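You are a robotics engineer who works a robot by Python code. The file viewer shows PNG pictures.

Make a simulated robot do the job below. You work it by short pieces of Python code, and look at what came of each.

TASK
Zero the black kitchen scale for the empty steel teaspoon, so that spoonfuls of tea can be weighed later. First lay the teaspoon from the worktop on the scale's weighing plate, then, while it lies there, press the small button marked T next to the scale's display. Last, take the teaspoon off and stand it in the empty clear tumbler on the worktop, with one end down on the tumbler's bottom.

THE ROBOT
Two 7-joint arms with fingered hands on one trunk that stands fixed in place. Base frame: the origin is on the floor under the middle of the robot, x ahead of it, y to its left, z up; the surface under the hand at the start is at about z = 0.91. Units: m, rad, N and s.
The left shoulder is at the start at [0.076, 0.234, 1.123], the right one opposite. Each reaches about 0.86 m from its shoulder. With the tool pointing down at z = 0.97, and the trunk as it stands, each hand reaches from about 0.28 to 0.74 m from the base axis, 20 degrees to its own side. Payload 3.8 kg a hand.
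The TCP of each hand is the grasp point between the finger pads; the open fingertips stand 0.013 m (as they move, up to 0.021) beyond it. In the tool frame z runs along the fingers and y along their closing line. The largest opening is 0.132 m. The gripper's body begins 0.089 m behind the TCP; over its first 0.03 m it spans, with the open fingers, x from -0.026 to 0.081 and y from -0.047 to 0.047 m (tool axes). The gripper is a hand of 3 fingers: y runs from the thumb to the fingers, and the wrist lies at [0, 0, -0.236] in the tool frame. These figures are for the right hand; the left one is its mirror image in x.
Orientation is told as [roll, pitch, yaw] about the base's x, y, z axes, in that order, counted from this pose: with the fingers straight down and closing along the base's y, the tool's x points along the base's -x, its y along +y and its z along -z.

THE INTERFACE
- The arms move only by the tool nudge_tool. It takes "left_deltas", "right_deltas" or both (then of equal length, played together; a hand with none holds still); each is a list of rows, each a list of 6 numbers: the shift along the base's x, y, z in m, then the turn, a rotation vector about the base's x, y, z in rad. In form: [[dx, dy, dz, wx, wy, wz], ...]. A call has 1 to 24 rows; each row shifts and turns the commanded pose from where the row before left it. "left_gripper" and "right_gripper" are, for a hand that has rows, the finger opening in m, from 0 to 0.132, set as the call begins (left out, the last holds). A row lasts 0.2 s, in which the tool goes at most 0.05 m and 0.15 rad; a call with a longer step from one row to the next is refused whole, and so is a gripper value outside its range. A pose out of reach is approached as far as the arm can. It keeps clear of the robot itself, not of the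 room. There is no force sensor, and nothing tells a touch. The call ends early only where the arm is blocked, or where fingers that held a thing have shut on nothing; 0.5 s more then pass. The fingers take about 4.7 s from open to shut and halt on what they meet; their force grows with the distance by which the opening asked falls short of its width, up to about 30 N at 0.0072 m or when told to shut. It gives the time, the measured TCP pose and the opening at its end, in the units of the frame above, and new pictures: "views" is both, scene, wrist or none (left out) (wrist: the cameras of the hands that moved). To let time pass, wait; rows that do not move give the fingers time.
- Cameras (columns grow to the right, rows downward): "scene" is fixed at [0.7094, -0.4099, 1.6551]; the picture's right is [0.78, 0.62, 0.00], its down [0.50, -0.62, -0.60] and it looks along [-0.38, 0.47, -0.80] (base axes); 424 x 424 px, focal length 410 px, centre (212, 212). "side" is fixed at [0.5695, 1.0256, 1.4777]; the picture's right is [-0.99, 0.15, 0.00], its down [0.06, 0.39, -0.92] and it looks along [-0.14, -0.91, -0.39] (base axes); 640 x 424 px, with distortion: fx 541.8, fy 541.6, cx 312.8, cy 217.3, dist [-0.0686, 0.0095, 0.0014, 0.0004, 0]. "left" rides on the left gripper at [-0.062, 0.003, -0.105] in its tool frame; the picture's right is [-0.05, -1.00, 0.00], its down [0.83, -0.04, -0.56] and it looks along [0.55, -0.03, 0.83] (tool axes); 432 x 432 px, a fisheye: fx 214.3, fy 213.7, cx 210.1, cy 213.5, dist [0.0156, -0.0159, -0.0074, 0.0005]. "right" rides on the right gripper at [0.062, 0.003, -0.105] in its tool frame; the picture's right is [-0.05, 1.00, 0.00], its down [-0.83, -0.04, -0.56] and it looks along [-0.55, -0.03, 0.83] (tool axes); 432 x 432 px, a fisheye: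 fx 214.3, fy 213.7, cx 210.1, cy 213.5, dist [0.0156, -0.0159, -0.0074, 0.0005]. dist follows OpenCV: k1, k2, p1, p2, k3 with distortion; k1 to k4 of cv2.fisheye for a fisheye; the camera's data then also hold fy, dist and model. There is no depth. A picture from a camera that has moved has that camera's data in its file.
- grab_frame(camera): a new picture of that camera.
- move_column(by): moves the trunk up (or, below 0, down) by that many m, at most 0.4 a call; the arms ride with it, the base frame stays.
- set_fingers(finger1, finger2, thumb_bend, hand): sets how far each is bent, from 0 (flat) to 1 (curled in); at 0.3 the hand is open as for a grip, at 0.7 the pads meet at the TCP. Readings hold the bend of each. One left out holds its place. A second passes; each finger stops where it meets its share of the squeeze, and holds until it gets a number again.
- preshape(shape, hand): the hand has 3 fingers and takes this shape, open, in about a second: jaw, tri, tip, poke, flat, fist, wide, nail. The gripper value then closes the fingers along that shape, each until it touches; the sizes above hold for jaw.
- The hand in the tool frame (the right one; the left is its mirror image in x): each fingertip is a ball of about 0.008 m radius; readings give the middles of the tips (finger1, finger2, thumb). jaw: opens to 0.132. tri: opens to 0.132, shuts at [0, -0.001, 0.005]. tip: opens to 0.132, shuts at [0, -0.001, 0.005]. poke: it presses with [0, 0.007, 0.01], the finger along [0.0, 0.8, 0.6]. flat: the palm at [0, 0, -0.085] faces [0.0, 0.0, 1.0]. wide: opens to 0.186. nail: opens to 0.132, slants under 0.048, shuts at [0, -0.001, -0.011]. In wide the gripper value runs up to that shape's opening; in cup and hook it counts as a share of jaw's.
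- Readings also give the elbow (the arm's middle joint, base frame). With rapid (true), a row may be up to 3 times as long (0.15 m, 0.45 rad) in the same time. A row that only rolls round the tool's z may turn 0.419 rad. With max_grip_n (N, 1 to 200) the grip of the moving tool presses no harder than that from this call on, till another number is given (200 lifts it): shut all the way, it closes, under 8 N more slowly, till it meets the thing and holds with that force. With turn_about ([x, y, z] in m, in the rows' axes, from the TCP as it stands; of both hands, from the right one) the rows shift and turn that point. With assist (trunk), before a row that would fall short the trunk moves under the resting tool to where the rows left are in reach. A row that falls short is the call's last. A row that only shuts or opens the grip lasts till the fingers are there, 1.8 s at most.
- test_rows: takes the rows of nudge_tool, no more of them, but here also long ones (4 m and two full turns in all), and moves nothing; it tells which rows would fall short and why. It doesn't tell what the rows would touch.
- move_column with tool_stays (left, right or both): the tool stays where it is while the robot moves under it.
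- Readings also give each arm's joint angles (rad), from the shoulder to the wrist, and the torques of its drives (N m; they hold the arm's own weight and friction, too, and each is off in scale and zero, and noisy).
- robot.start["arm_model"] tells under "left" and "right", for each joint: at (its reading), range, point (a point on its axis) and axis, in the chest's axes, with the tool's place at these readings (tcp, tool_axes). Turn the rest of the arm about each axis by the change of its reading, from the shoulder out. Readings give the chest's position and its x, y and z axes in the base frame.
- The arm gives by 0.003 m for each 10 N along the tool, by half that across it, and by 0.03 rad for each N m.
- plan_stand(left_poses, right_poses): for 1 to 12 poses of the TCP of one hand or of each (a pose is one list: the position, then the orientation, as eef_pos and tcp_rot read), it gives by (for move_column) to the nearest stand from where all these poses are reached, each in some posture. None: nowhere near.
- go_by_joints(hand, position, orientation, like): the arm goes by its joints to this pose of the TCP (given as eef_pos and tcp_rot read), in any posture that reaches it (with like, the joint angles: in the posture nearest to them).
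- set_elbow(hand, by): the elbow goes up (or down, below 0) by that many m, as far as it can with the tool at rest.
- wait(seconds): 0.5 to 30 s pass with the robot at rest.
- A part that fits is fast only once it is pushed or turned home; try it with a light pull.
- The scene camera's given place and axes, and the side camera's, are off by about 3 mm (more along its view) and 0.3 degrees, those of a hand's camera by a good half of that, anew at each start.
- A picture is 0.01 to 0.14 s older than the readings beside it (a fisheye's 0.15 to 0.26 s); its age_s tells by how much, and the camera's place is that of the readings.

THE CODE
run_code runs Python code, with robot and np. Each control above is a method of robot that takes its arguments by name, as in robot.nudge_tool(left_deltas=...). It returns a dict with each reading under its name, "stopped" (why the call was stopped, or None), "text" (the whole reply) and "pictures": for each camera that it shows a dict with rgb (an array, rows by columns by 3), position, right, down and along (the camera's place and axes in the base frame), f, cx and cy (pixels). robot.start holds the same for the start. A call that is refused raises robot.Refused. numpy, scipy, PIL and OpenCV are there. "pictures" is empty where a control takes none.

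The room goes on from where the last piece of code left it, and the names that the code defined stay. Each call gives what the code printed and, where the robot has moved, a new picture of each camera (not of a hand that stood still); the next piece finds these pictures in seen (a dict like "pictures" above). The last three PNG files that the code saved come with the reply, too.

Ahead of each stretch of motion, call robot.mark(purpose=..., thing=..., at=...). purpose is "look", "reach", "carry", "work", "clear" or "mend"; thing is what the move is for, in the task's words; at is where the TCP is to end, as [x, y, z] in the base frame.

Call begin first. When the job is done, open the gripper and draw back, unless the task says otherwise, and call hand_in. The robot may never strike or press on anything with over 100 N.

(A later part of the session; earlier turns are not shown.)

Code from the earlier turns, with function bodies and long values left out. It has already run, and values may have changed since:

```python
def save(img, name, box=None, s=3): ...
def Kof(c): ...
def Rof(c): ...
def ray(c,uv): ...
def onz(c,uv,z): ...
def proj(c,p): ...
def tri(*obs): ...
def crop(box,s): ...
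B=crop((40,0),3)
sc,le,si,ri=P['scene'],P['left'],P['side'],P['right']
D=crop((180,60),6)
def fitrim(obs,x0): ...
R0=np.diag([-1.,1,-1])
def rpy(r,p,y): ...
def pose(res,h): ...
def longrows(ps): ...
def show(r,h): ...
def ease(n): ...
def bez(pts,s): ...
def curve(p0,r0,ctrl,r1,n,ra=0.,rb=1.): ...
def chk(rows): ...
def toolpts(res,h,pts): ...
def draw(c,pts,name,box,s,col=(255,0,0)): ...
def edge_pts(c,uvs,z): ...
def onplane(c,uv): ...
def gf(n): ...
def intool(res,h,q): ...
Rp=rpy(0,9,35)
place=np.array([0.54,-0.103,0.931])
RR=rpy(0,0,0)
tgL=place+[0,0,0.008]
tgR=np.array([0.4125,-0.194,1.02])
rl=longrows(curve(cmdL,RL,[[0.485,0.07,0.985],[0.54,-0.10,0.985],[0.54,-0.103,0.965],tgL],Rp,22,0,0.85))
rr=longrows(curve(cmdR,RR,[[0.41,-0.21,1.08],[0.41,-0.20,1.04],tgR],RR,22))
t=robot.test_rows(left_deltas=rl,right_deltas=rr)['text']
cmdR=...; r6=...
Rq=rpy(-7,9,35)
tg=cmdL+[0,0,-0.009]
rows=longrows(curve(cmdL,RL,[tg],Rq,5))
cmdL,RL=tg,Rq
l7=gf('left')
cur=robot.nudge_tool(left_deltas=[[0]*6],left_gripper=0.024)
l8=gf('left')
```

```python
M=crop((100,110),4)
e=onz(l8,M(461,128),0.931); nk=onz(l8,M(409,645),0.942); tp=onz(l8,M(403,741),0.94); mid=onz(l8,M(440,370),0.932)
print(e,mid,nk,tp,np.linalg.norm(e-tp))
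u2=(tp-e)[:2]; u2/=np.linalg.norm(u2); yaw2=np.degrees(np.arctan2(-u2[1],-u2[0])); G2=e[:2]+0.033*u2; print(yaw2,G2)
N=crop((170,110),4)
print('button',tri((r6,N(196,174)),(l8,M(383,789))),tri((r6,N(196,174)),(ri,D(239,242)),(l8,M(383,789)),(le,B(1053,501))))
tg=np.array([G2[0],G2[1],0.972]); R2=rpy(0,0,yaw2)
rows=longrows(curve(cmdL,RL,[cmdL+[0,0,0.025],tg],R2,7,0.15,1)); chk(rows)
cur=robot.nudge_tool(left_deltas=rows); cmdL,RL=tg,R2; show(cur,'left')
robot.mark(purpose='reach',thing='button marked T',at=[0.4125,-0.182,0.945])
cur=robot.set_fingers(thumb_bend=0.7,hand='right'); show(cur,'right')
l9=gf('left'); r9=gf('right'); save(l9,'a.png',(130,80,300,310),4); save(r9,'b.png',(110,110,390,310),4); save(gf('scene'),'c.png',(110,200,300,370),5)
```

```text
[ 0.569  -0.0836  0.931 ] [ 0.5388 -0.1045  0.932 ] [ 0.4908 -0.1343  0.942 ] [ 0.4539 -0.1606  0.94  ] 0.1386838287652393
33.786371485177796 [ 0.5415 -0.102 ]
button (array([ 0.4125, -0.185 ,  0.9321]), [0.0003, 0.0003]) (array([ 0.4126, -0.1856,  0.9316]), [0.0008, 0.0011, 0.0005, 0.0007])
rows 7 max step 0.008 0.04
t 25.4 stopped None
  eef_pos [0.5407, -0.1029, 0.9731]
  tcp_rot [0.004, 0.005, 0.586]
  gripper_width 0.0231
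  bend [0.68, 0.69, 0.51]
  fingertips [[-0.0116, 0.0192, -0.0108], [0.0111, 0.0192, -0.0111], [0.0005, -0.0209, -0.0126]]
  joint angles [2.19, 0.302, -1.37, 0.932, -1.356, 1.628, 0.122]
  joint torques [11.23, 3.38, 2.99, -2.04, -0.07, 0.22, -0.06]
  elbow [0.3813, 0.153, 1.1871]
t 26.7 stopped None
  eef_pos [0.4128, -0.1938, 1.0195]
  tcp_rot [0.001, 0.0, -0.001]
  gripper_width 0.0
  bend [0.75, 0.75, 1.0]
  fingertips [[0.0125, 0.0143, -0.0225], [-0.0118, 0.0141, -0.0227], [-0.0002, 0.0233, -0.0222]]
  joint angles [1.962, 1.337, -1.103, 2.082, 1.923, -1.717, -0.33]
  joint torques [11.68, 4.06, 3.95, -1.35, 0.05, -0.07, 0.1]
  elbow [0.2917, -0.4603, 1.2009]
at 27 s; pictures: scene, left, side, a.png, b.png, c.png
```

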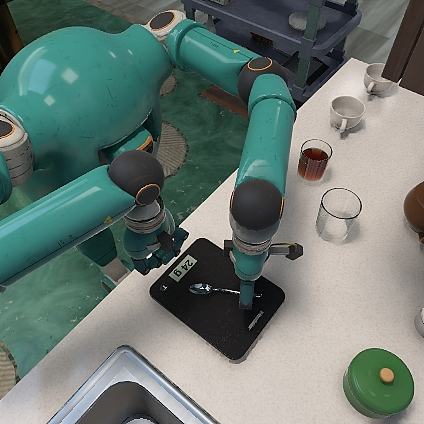

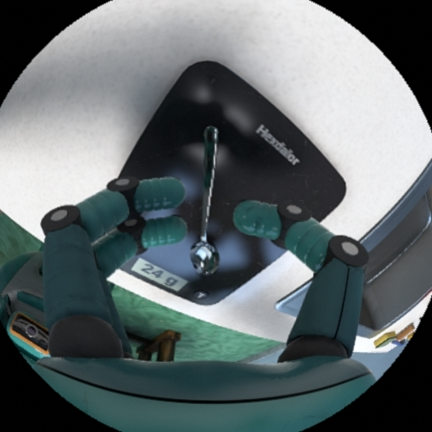

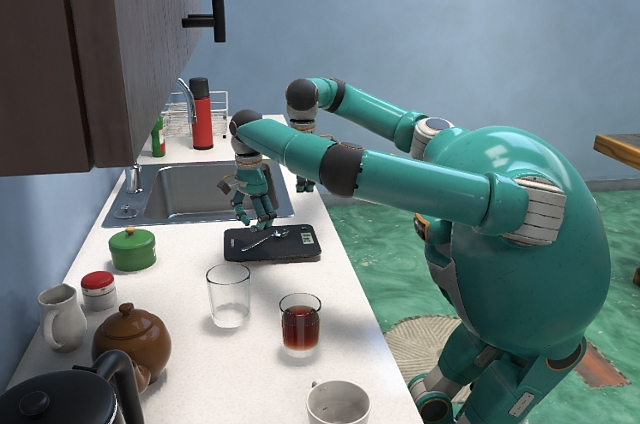

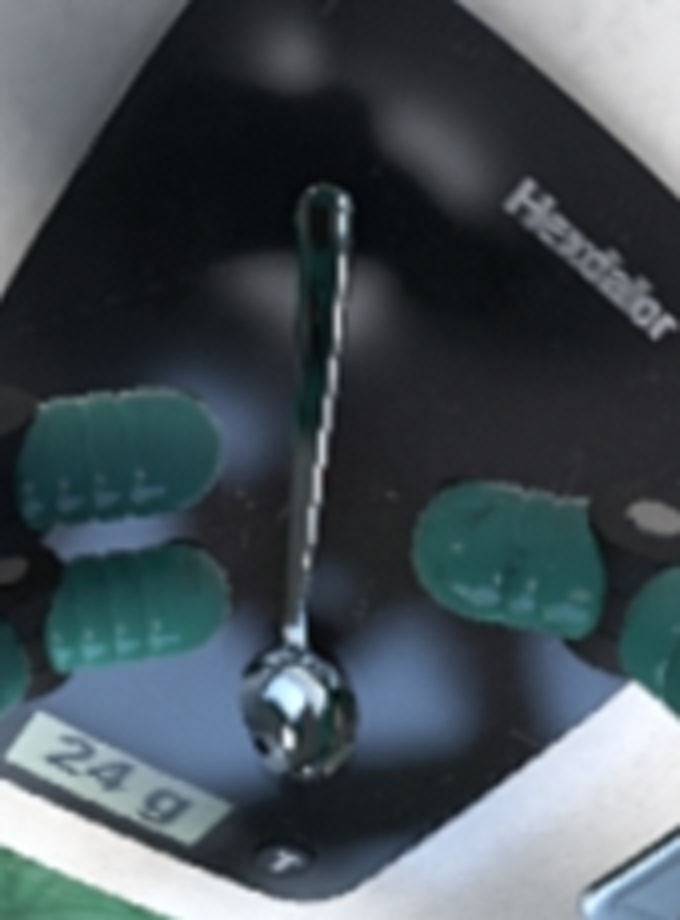

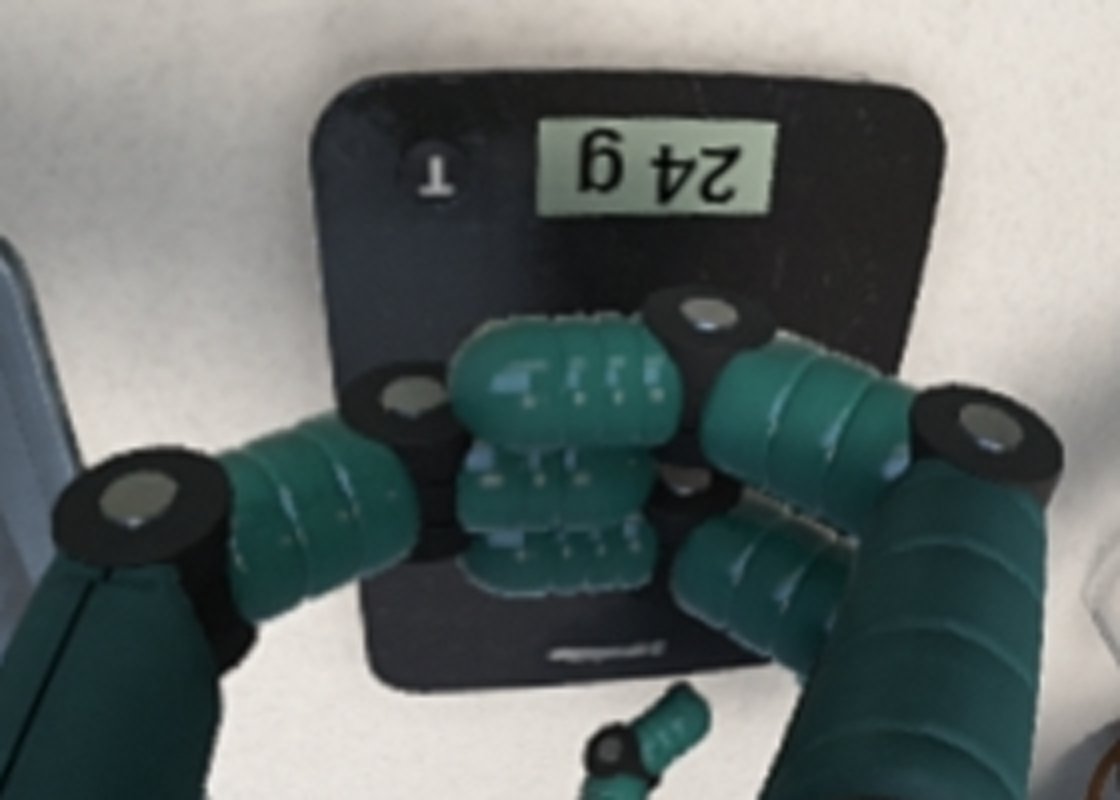

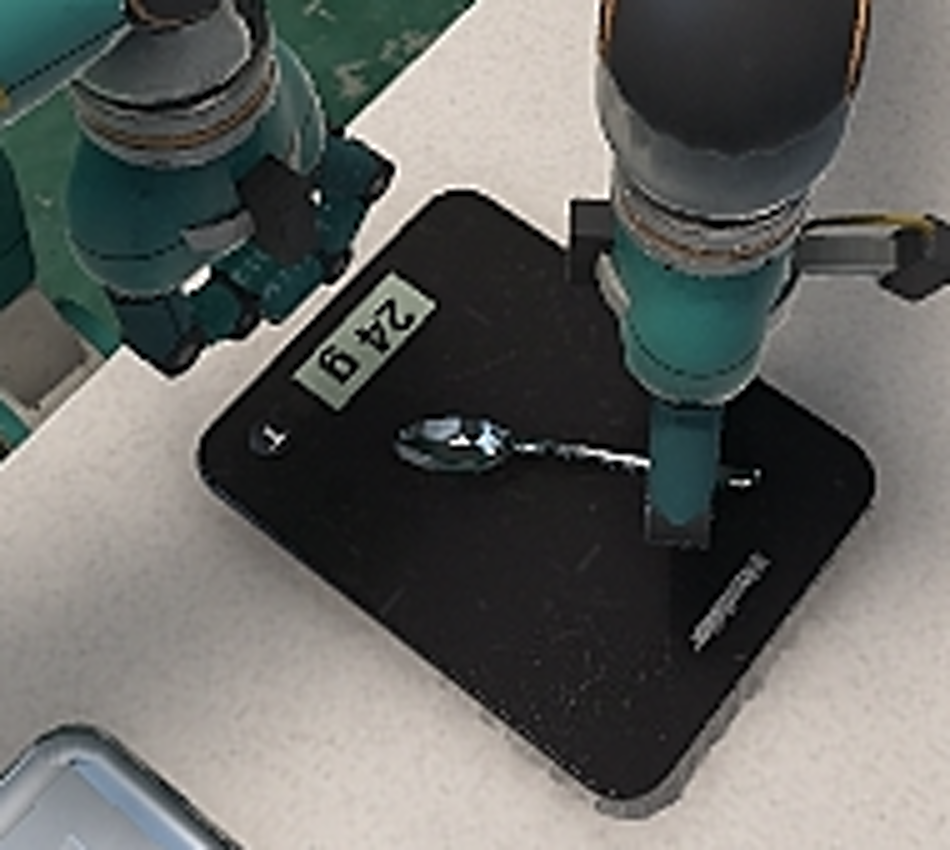

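```python
robot.mark(purpose='mend',thing='button marked T',at=[0.4125,-0.194,1.02])
cur=robot.set_fingers(finger1=0.3,finger2=0.3,thumb_bend=0.0,hand='right'); show(cur,'right'); print(cur['text'][:300])
r9=gf('right'); save(r9,'b.png',None,2.5); save(gf('scene'),'c.png',(110,200,300,370),5)
```

```text
t 28.0 stopped None
  eef_pos [0.4128, -0.1938, 1.0195]
  tcp_rot [0.001, 0.0, -0.001]
  gripper_width 0.0433
  bend [0.61, 0.61, 0.35]
  fingertips [[0.0125, 0.0262, -0.0058], [-0.0121, 0.0282, -0.0053], [-0.0003, -0.0276, 0.009]]
  joint angles [1.962, 1.337, -1.103, 2.082, 1.923, -1.717, -0.33]
  joint torques [12.07, 4.05, 3.77, -1.5, 0.08, -0.06, 0.03]
  elbow [0.2917, -0.4603, 1.2009]
time_s: 28.0
left_eef_pos: [0.5408, -0.1027, 0.9733]
left_tcp_rot: [0.002, 0.005, 0.586]
left_gripper_width: 0.0231
left_shape: nail
left_bend: [0.68, 0.69, 0.51]
left_fingertips: [[-0.0116, 0.0192, -0.0108], [0.0111, 0.0192, -0.0111], [0.0005, -0.0209, -0.0126]]
left_joint angles: [2.19, 0.302, -1.
at 28 s; pictures: scene, right, side, b.png, c.png
```

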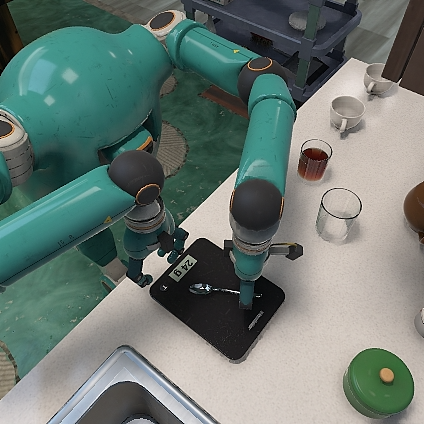

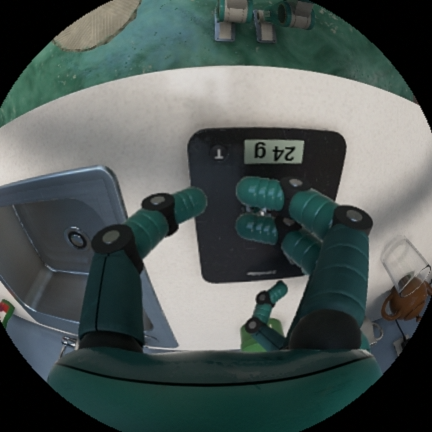

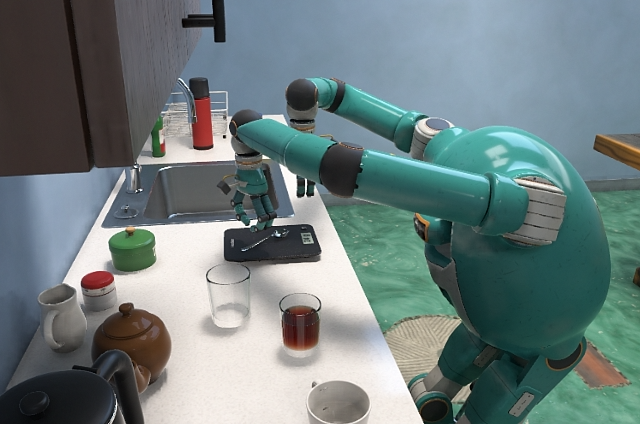

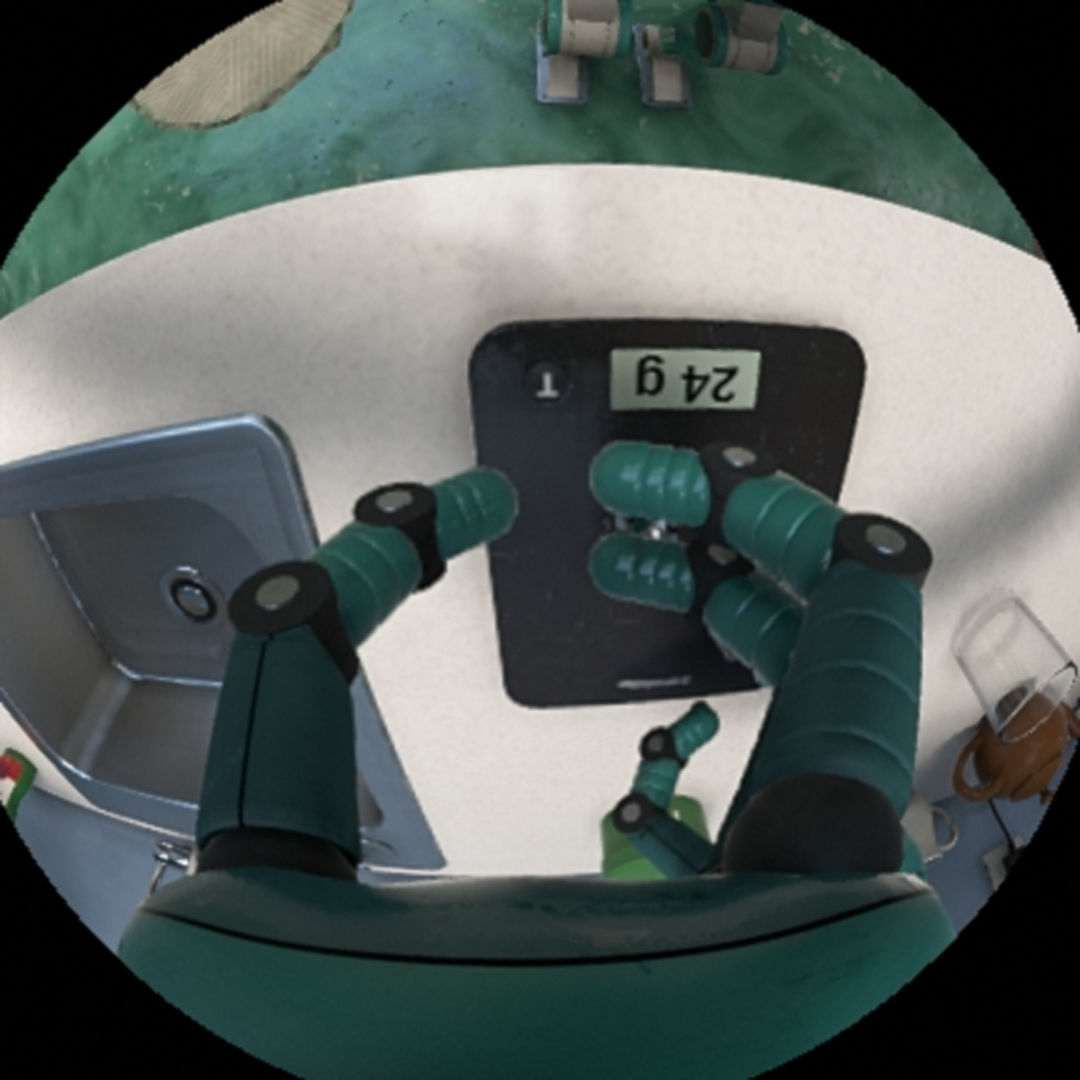

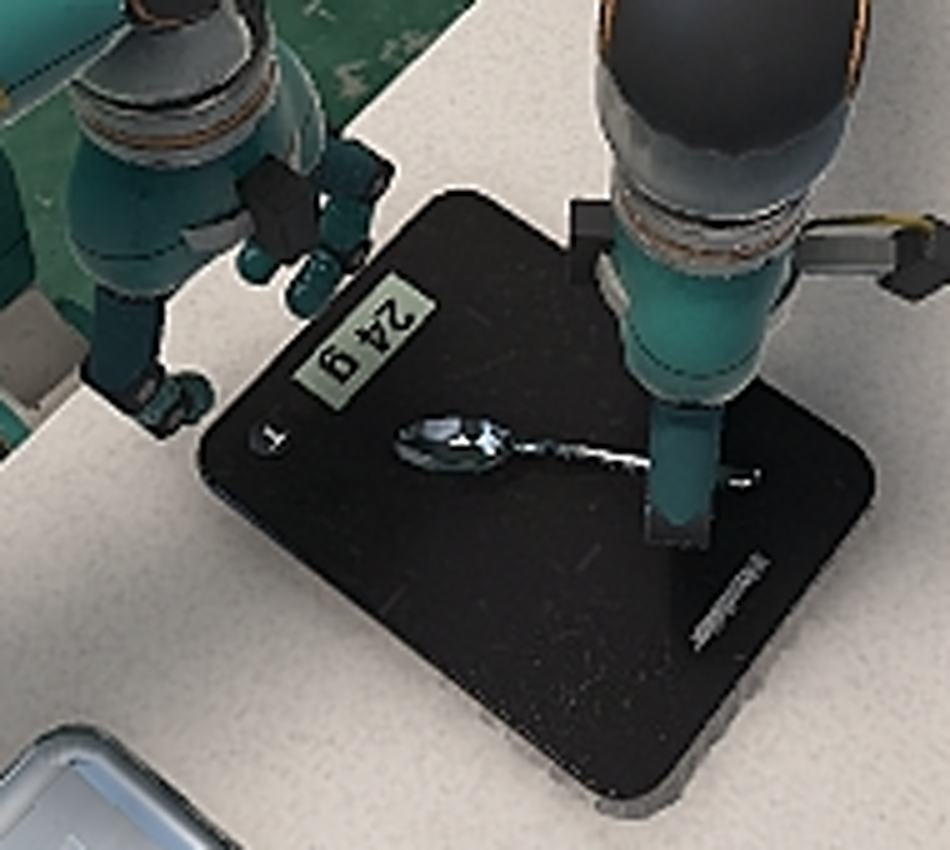

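```python
Bt=np.array([0.4125,-0.1853,0.932]); R3=rpy(8,0,0)
off=R3.as_matrix()@R0@np.array([0,-0.035,0.013])
tg=Bt+[0,0,0.009+0.015]-off; print(tg)
robot.mark(purpose='reach',thing='button marked T',at=list(map(float,tg)))
rows=longrows(curve(cmdR,RR,[tg+[0,0,0.03],tg],R3,9)); chk(rows)
cur=robot.nudge_tool(right_deltas=rows); cmdR,RR=tg,R3; show(cur,'right')
print(toolpts(cur,'right',cur['right_fingertips']))
r10=gf('right'); l10=gf('left')
tips=toolpts(cur,'right',cur['right_fingertips'])
draw(r10,[tips[2],Bt],'a.png',(80,130,280,280),5); draw(l10,[tips[2],Bt],'b.png',(130,240,270,360),7); save(gf('scene'),'c.png',(110,200,300,370),5)
```

```text
[ 0.4125 -0.1524  0.9737]
rows 9 max step 0.01 0.018
t 30.3 stopped None
  eef_pos [0.4132, -0.1524, 0.9745]
  tcp_rot [0.143, -0.001, -0.003]
  gripper_width 0.1552
  bend [0.3, 0.3, 0.0]
  fingertips [[0.0123, 0.0739, 0.0047], [-0.012, 0.0741, 0.0061], [-0.0001, -0.096, -0.0089]]
  joint angles [1.857, 1.3, -1.119, 2.133, 1.859, -1.511, -0.288]
  joint torques [12.05, 5.8, 3.6, -1.31, 0.1, 0.1, 0.14]
  elbow [0.3009, -0.4602, 1.1753]
[[ 0.4011 -0.0785  0.9804]
 [ 0.4254 -0.0782  0.979 ]
 [ 0.413  -0.2487  0.9696]]
at 30 s; pictures: scene, right, side, a.png, b.png, c.png
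```

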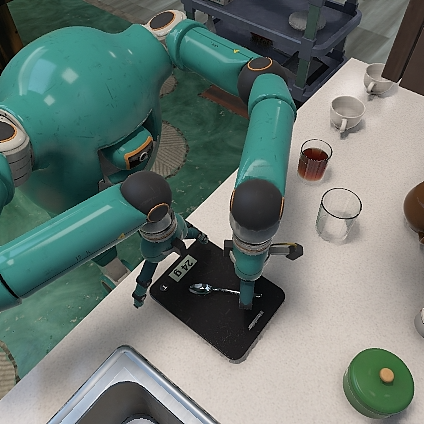

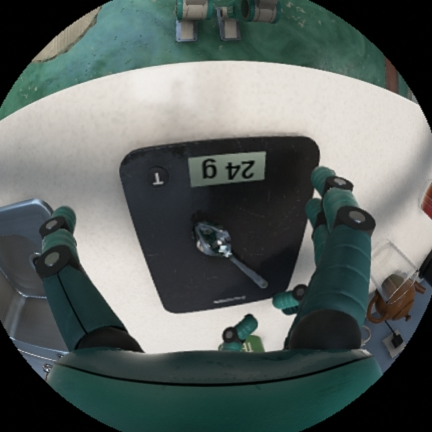

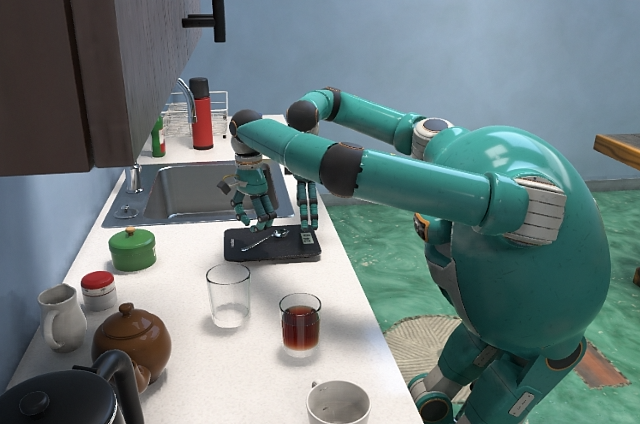

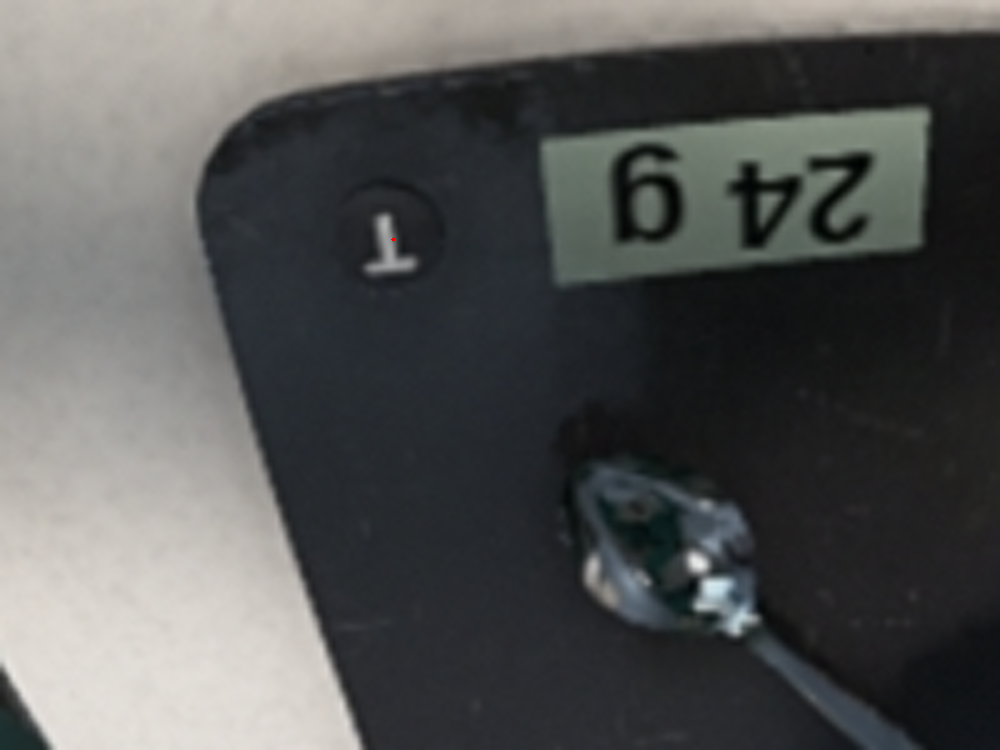

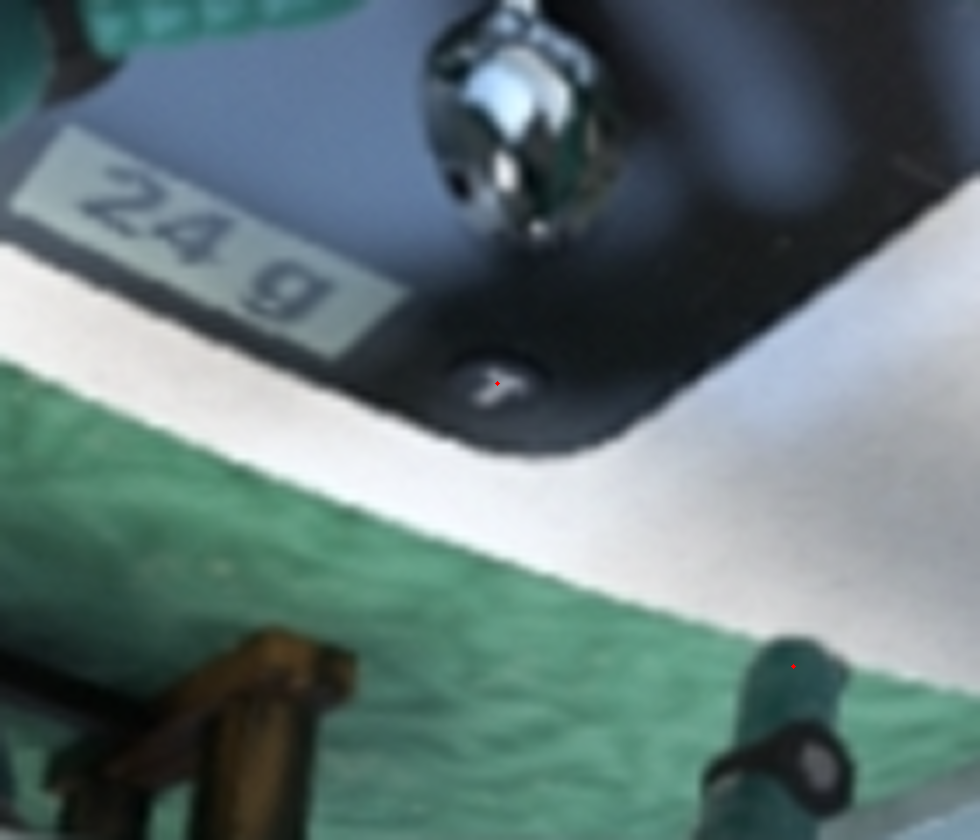

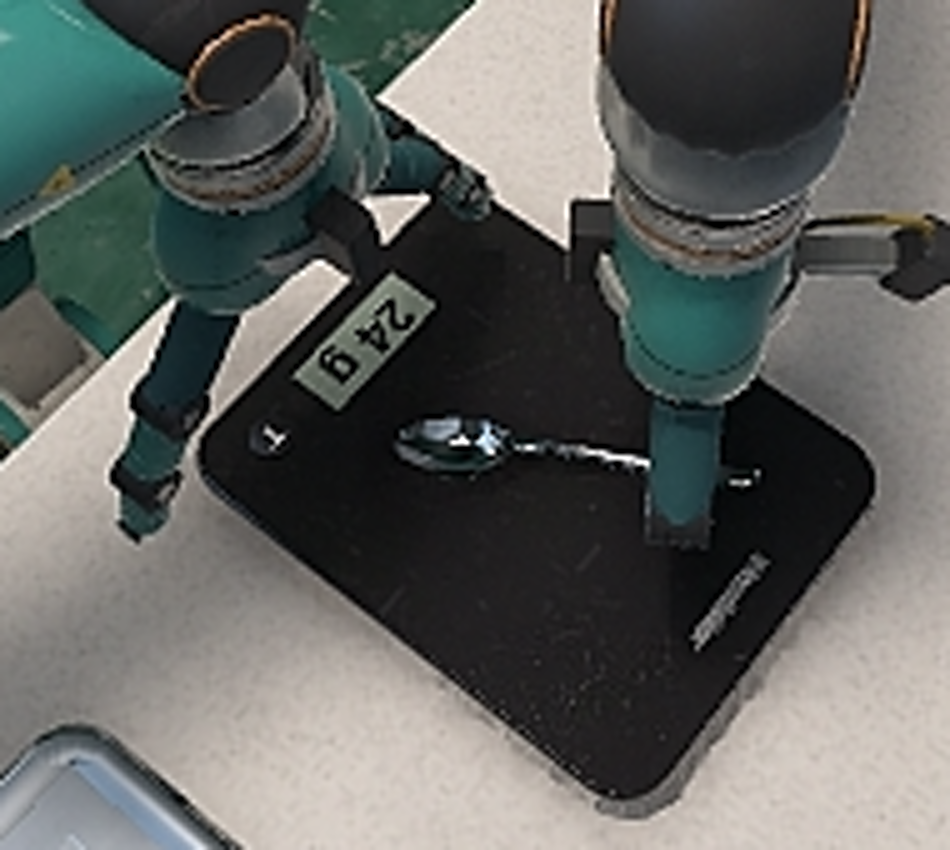

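```python
Bt=np.array([0.4123,-0.1858,0.932]); R3=rpy(24,0,0)
off=R3.as_matrix()@R0@np.array([0,-0.096,-0.0089])
tg=Bt+[0,0,0.009+0.005]-off; print(tg)
robot.mark(purpose='reach',thing='button marked T',at=list(map(float,tg)))
rows=longrows(curve(cmdR,RR,[tg+[0,0,0.018],tg],R3,8,0,0.8)); chk(rows)
t=robot.test_rows(right_deltas=rows)['text']; print(t)
if t.startswith('every row'):
    cur=robot.nudge_tool(right_deltas=rows); cmdR,RR=tg,R3; show(cur,'right')
    tips=toolpts(cur,'right',cur['right_fingertips']); print(tips)
    r10=gf('right'); l10=gf('left')
    draw(r10,[tips[2],Bt],'a.png',(10,140,210,290),5); draw(l10,[tips[2],Bt],'b.png',(130,240,270,360),7); save(gf('scene'),'c.png',(110,200,300,370),5)
```

```text
[ 0.4123 -0.0945  0.9769]
rows 8 max step 0.0154 0.051
every row is in reach
right fingertips at the last pose, as now bent (base frame): [[0.4, -0.024, 1.002], [0.424, -0.024, 1.001], [0.412, -0.185, 0.946]]
t 32.2 stopped None
  eef_pos [0.4115, -0.0944, 0.9766]
  tcp_rot [0.421, 0.001, -0.002]
  gripper_width 0.1555
  bend [0.3, 0.3, 0.0]
  fingertips [[0.0123, 0.0739, 0.0047], [-0.012, 0.0741, 0.0061], [-0.0001, -0.096, -0.0089]]
  joint angles [1.772, 1.3, -1.059, 2.154, 1.899, -1.255, -0.298]
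  joint torques [11.24, 5.51, 4.35, -0.74, 0.12, 0.5, 0.1]
  elbow [0.3, -0.4656, 1.1597]
[[ 0.3994 -0.025   1.0025]
 [ 0.4237 -0.0243  1.0013]
 [ 0.4114 -0.1857  0.9455]]
at 32 s; pictures: scene, right, side, a.png, b.png, c.png
```

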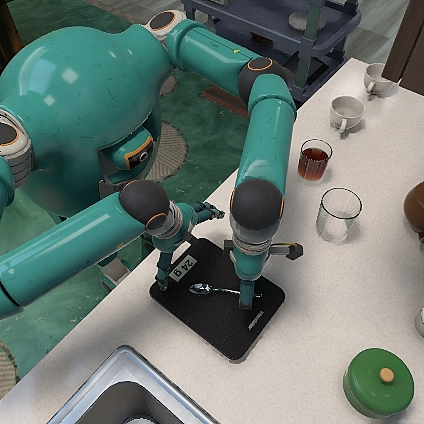

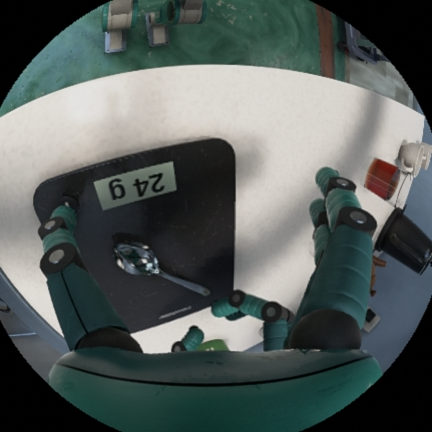

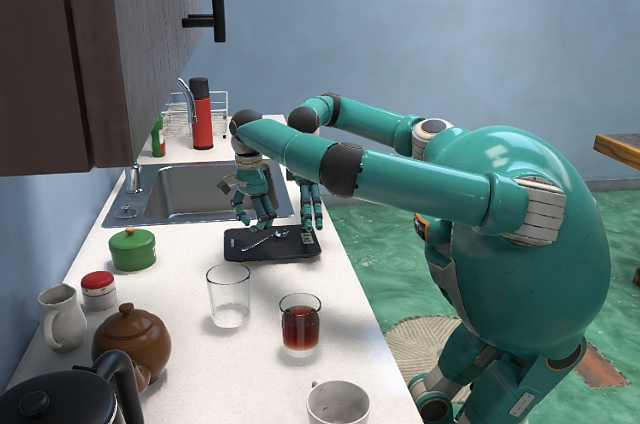

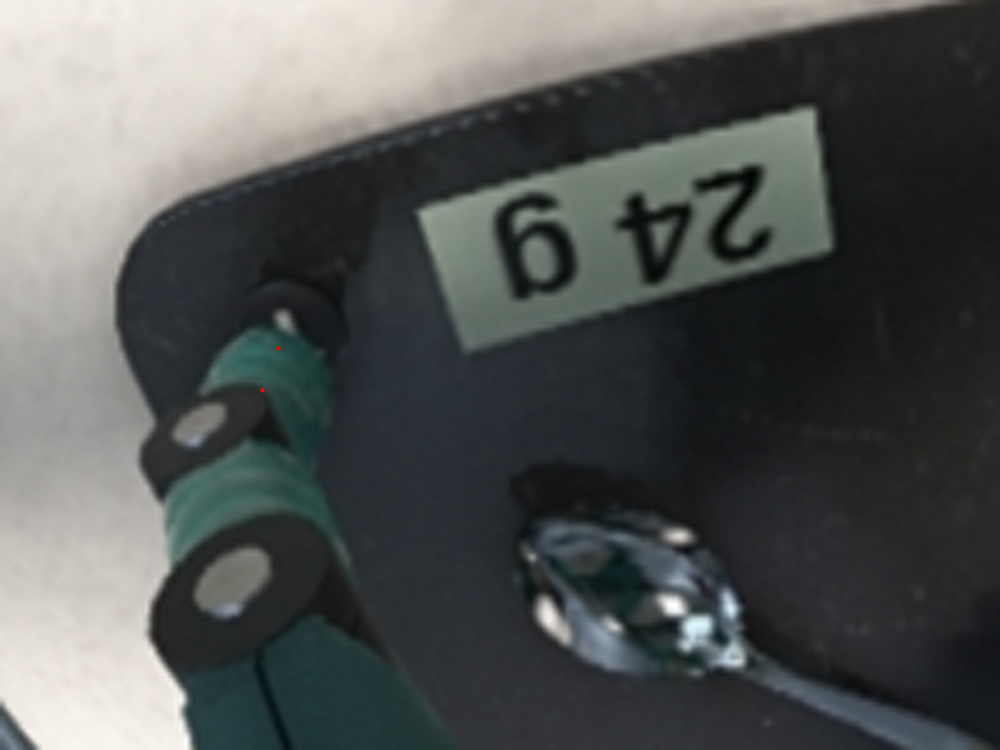

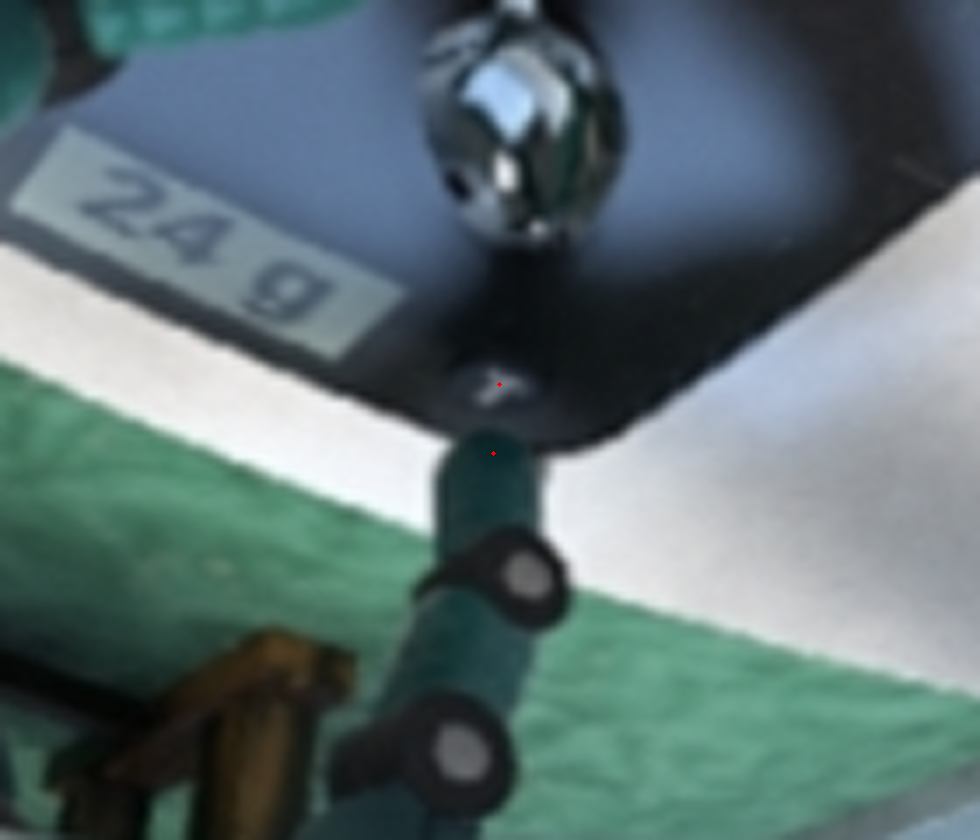

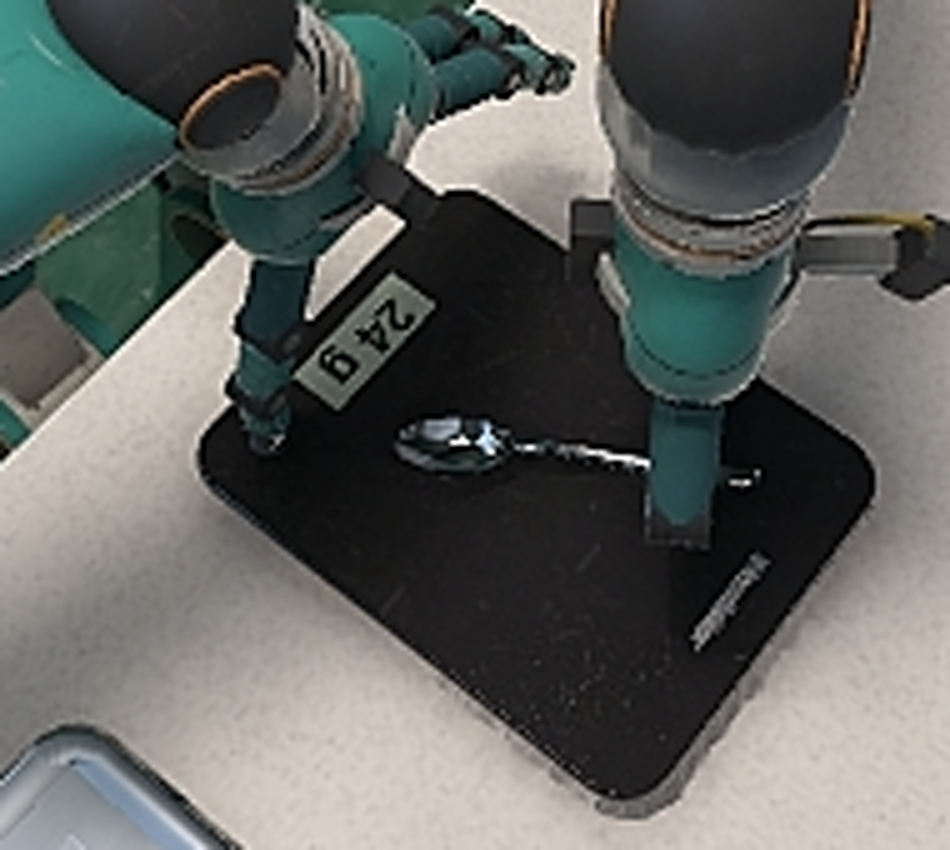

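```python
robot.mark(purpose='work',thing='button marked T',at=list(map(float,cmdR+[0,0,-0.013])))
cur=robot.nudge_tool(right_deltas=[[0.0005,0.0005,-0.004,0,0,0],[0,0,-0.004,0,0,0],[0,0,-0.0025,0,0,0],[0,0,-0.0015,0,0,0]]); cmdR=cmdR+[0.0005,0.0005,-0.012]; show(cur,'right'); print(cmdR)
tips=toolpts(cur,'right',cur['right_fingertips']); print(tips)
r10=gf('right'); l10=gf('left')
draw(r10,[tips[2],Bt],'a.png',(10,140,210,290),5); draw(l10,[tips[2],Bt],'b.png',(130,240,270,360),7)
```

```text
t 33.5 stopped None
  eef_pos [0.412, -0.0942, 0.9679]
  tcp_rot [0.406, 0.0, -0.003]
  gripper_width 0.1545
  bend [0.3, 0.3, 0.06]
  fingertips [[0.0123, 0.0739, 0.0047], [-0.012, 0.0741, 0.0061], [-0.0003, -0.095, -0.0084]]
  joint angles [1.758, 1.29, -1.072, 2.159, 1.868, -1.251, -0.291]
  joint torques [10.23, 4.12, 2.11, -0.42, 0.11, 0.39, 0.14]
  elbow [0.2994, -0.4637, 1.1582]
[ 0.4128 -0.094   0.9649]
[[ 0.3999 -0.0244  0.9928]
 [ 0.4242 -0.0238  0.9916]
 [ 0.412  -0.1848  0.9381]]
at 33 s; pictures: scene, right, side, a.png, b.png
```

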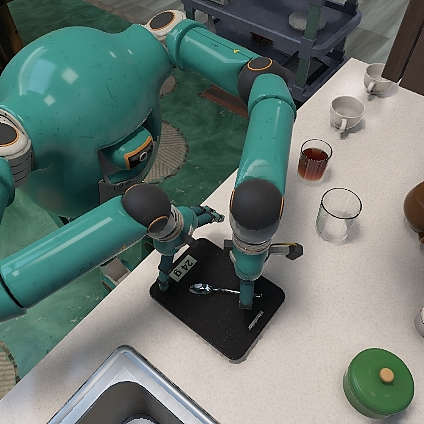

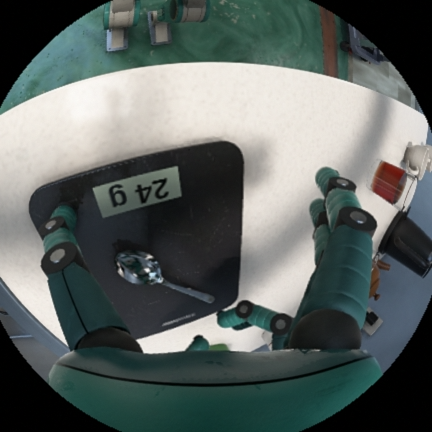

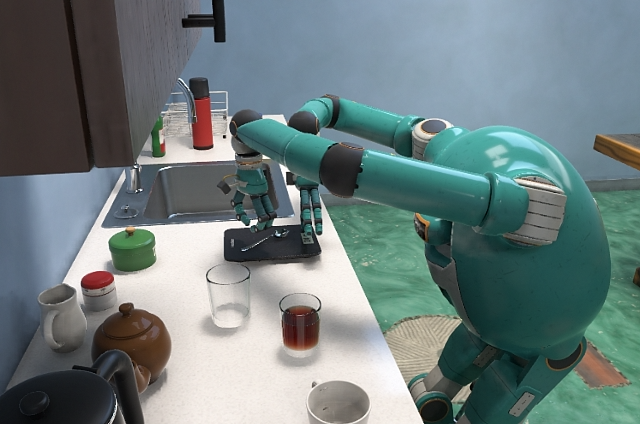

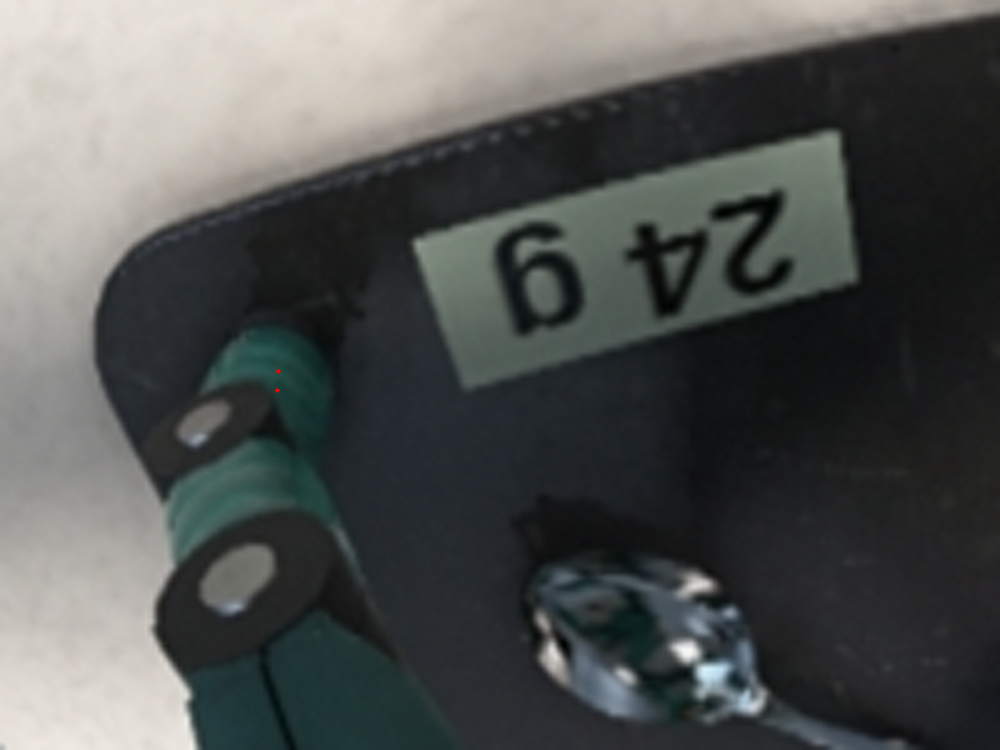

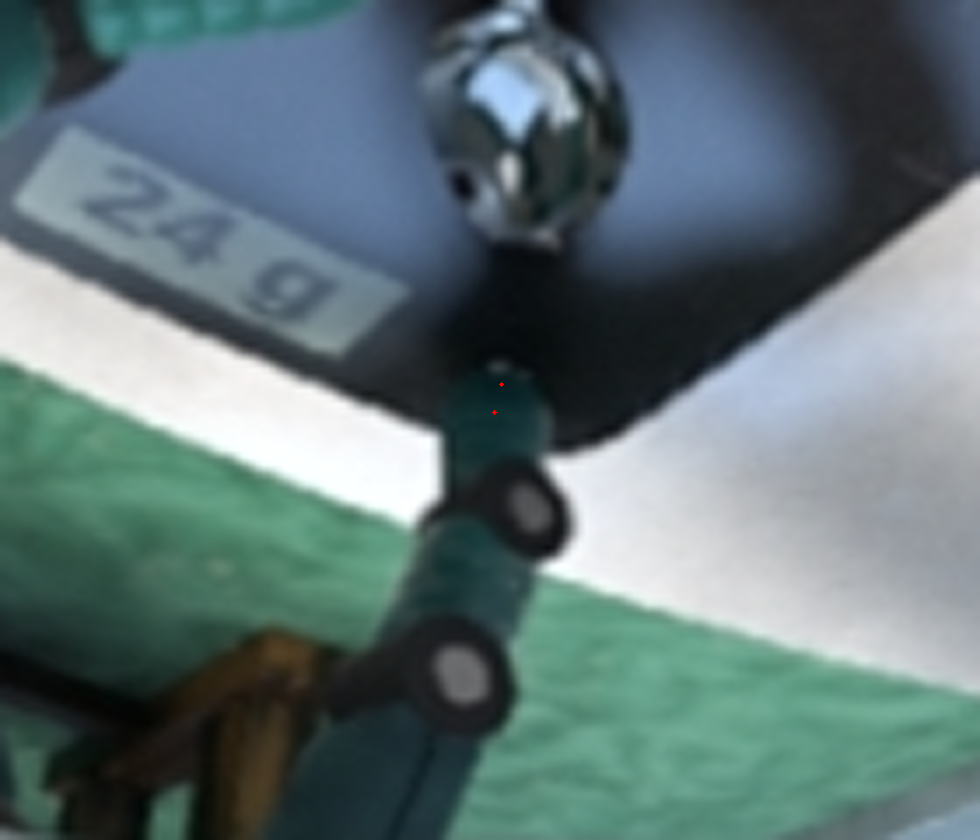

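```python
save(gf('right'),'c.png',(10,140,210,290),3)
robot.mark(purpose='clear',thing='button marked T',at=list(map(float,cmdR+[0,0,0.02])))
cur=robot.nudge_tool(right_deltas=[[0,0,d,0,0,0] for d in (0.004,0.006,0.006,0.004)]); cmdR=cmdR+[0,0,0.02]; show(cur,'right')
r10=gf('right'); l10=gf('left')
save(r10,'a.png',(10,120,210,290),4); save(l10,'b.png',(130,100,300,320),5)
```

```text
t 34.6 stopped None
  eef_pos [0.4123, -0.094, 0.9843]
  tcp_rot [0.42, 0.001, -0.004]
  gripper_width 0.156
  bend [0.3, 0.3, 0.0]
  fingertips [[0.0123, 0.0739, 0.0047], [-0.012, 0.0741, 0.0061], [0.0002, -0.096, -0.0095]]
  joint angles [1.777, 1.297, -1.044, 2.143, 1.911, -1.272, -0.298]
  joint torques [12.15, 6.21, 3.78, -0.94, 0.26, 0.28, 0.01]
  elbow [0.3025, -0.4635, 1.1617]
at 35 s; pictures: scene, right, side, c.png, a.png, b.png
```

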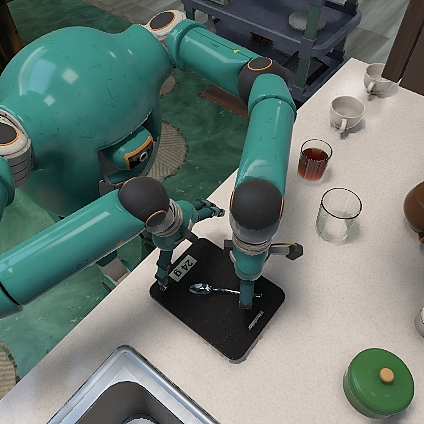

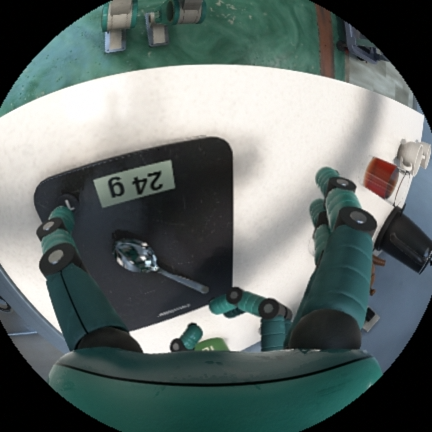

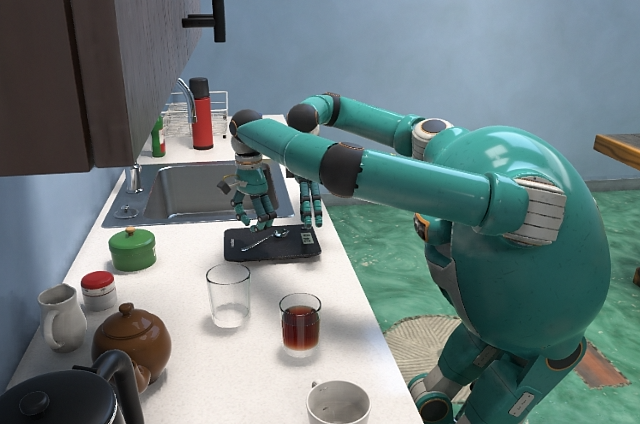

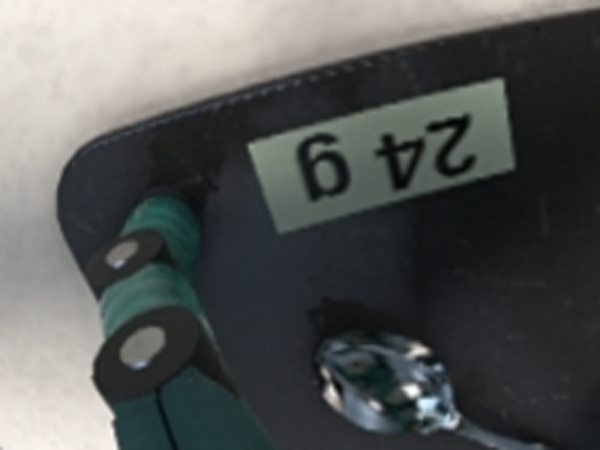

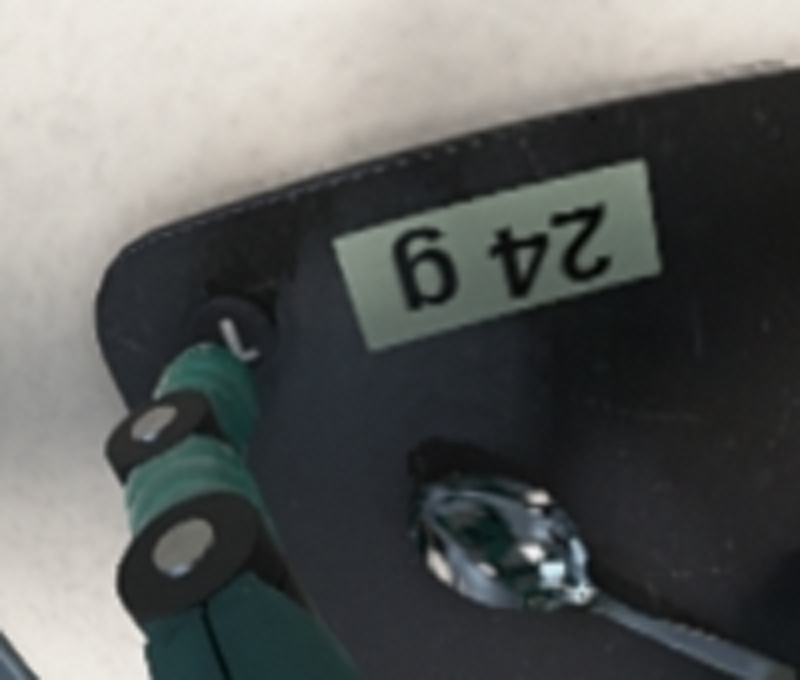

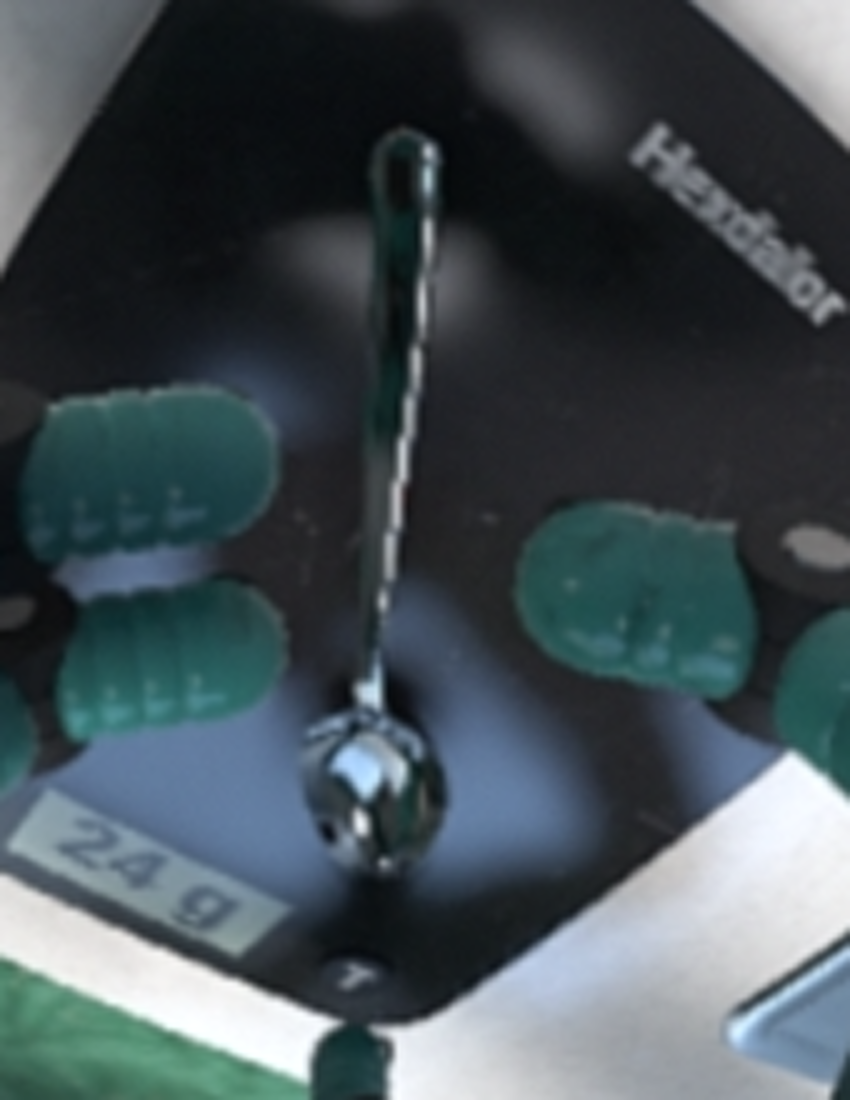

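```python
cur=robot.wait(seconds=1.5)
r10=gf('right'); l10=gf('left')
save(r10,'a.png',(10,120,210,290),4); save(l10,'b.png',(130,100,300,320),5)
```

```text
at 36 s; pictures: scene, side, a.png, b.png
```

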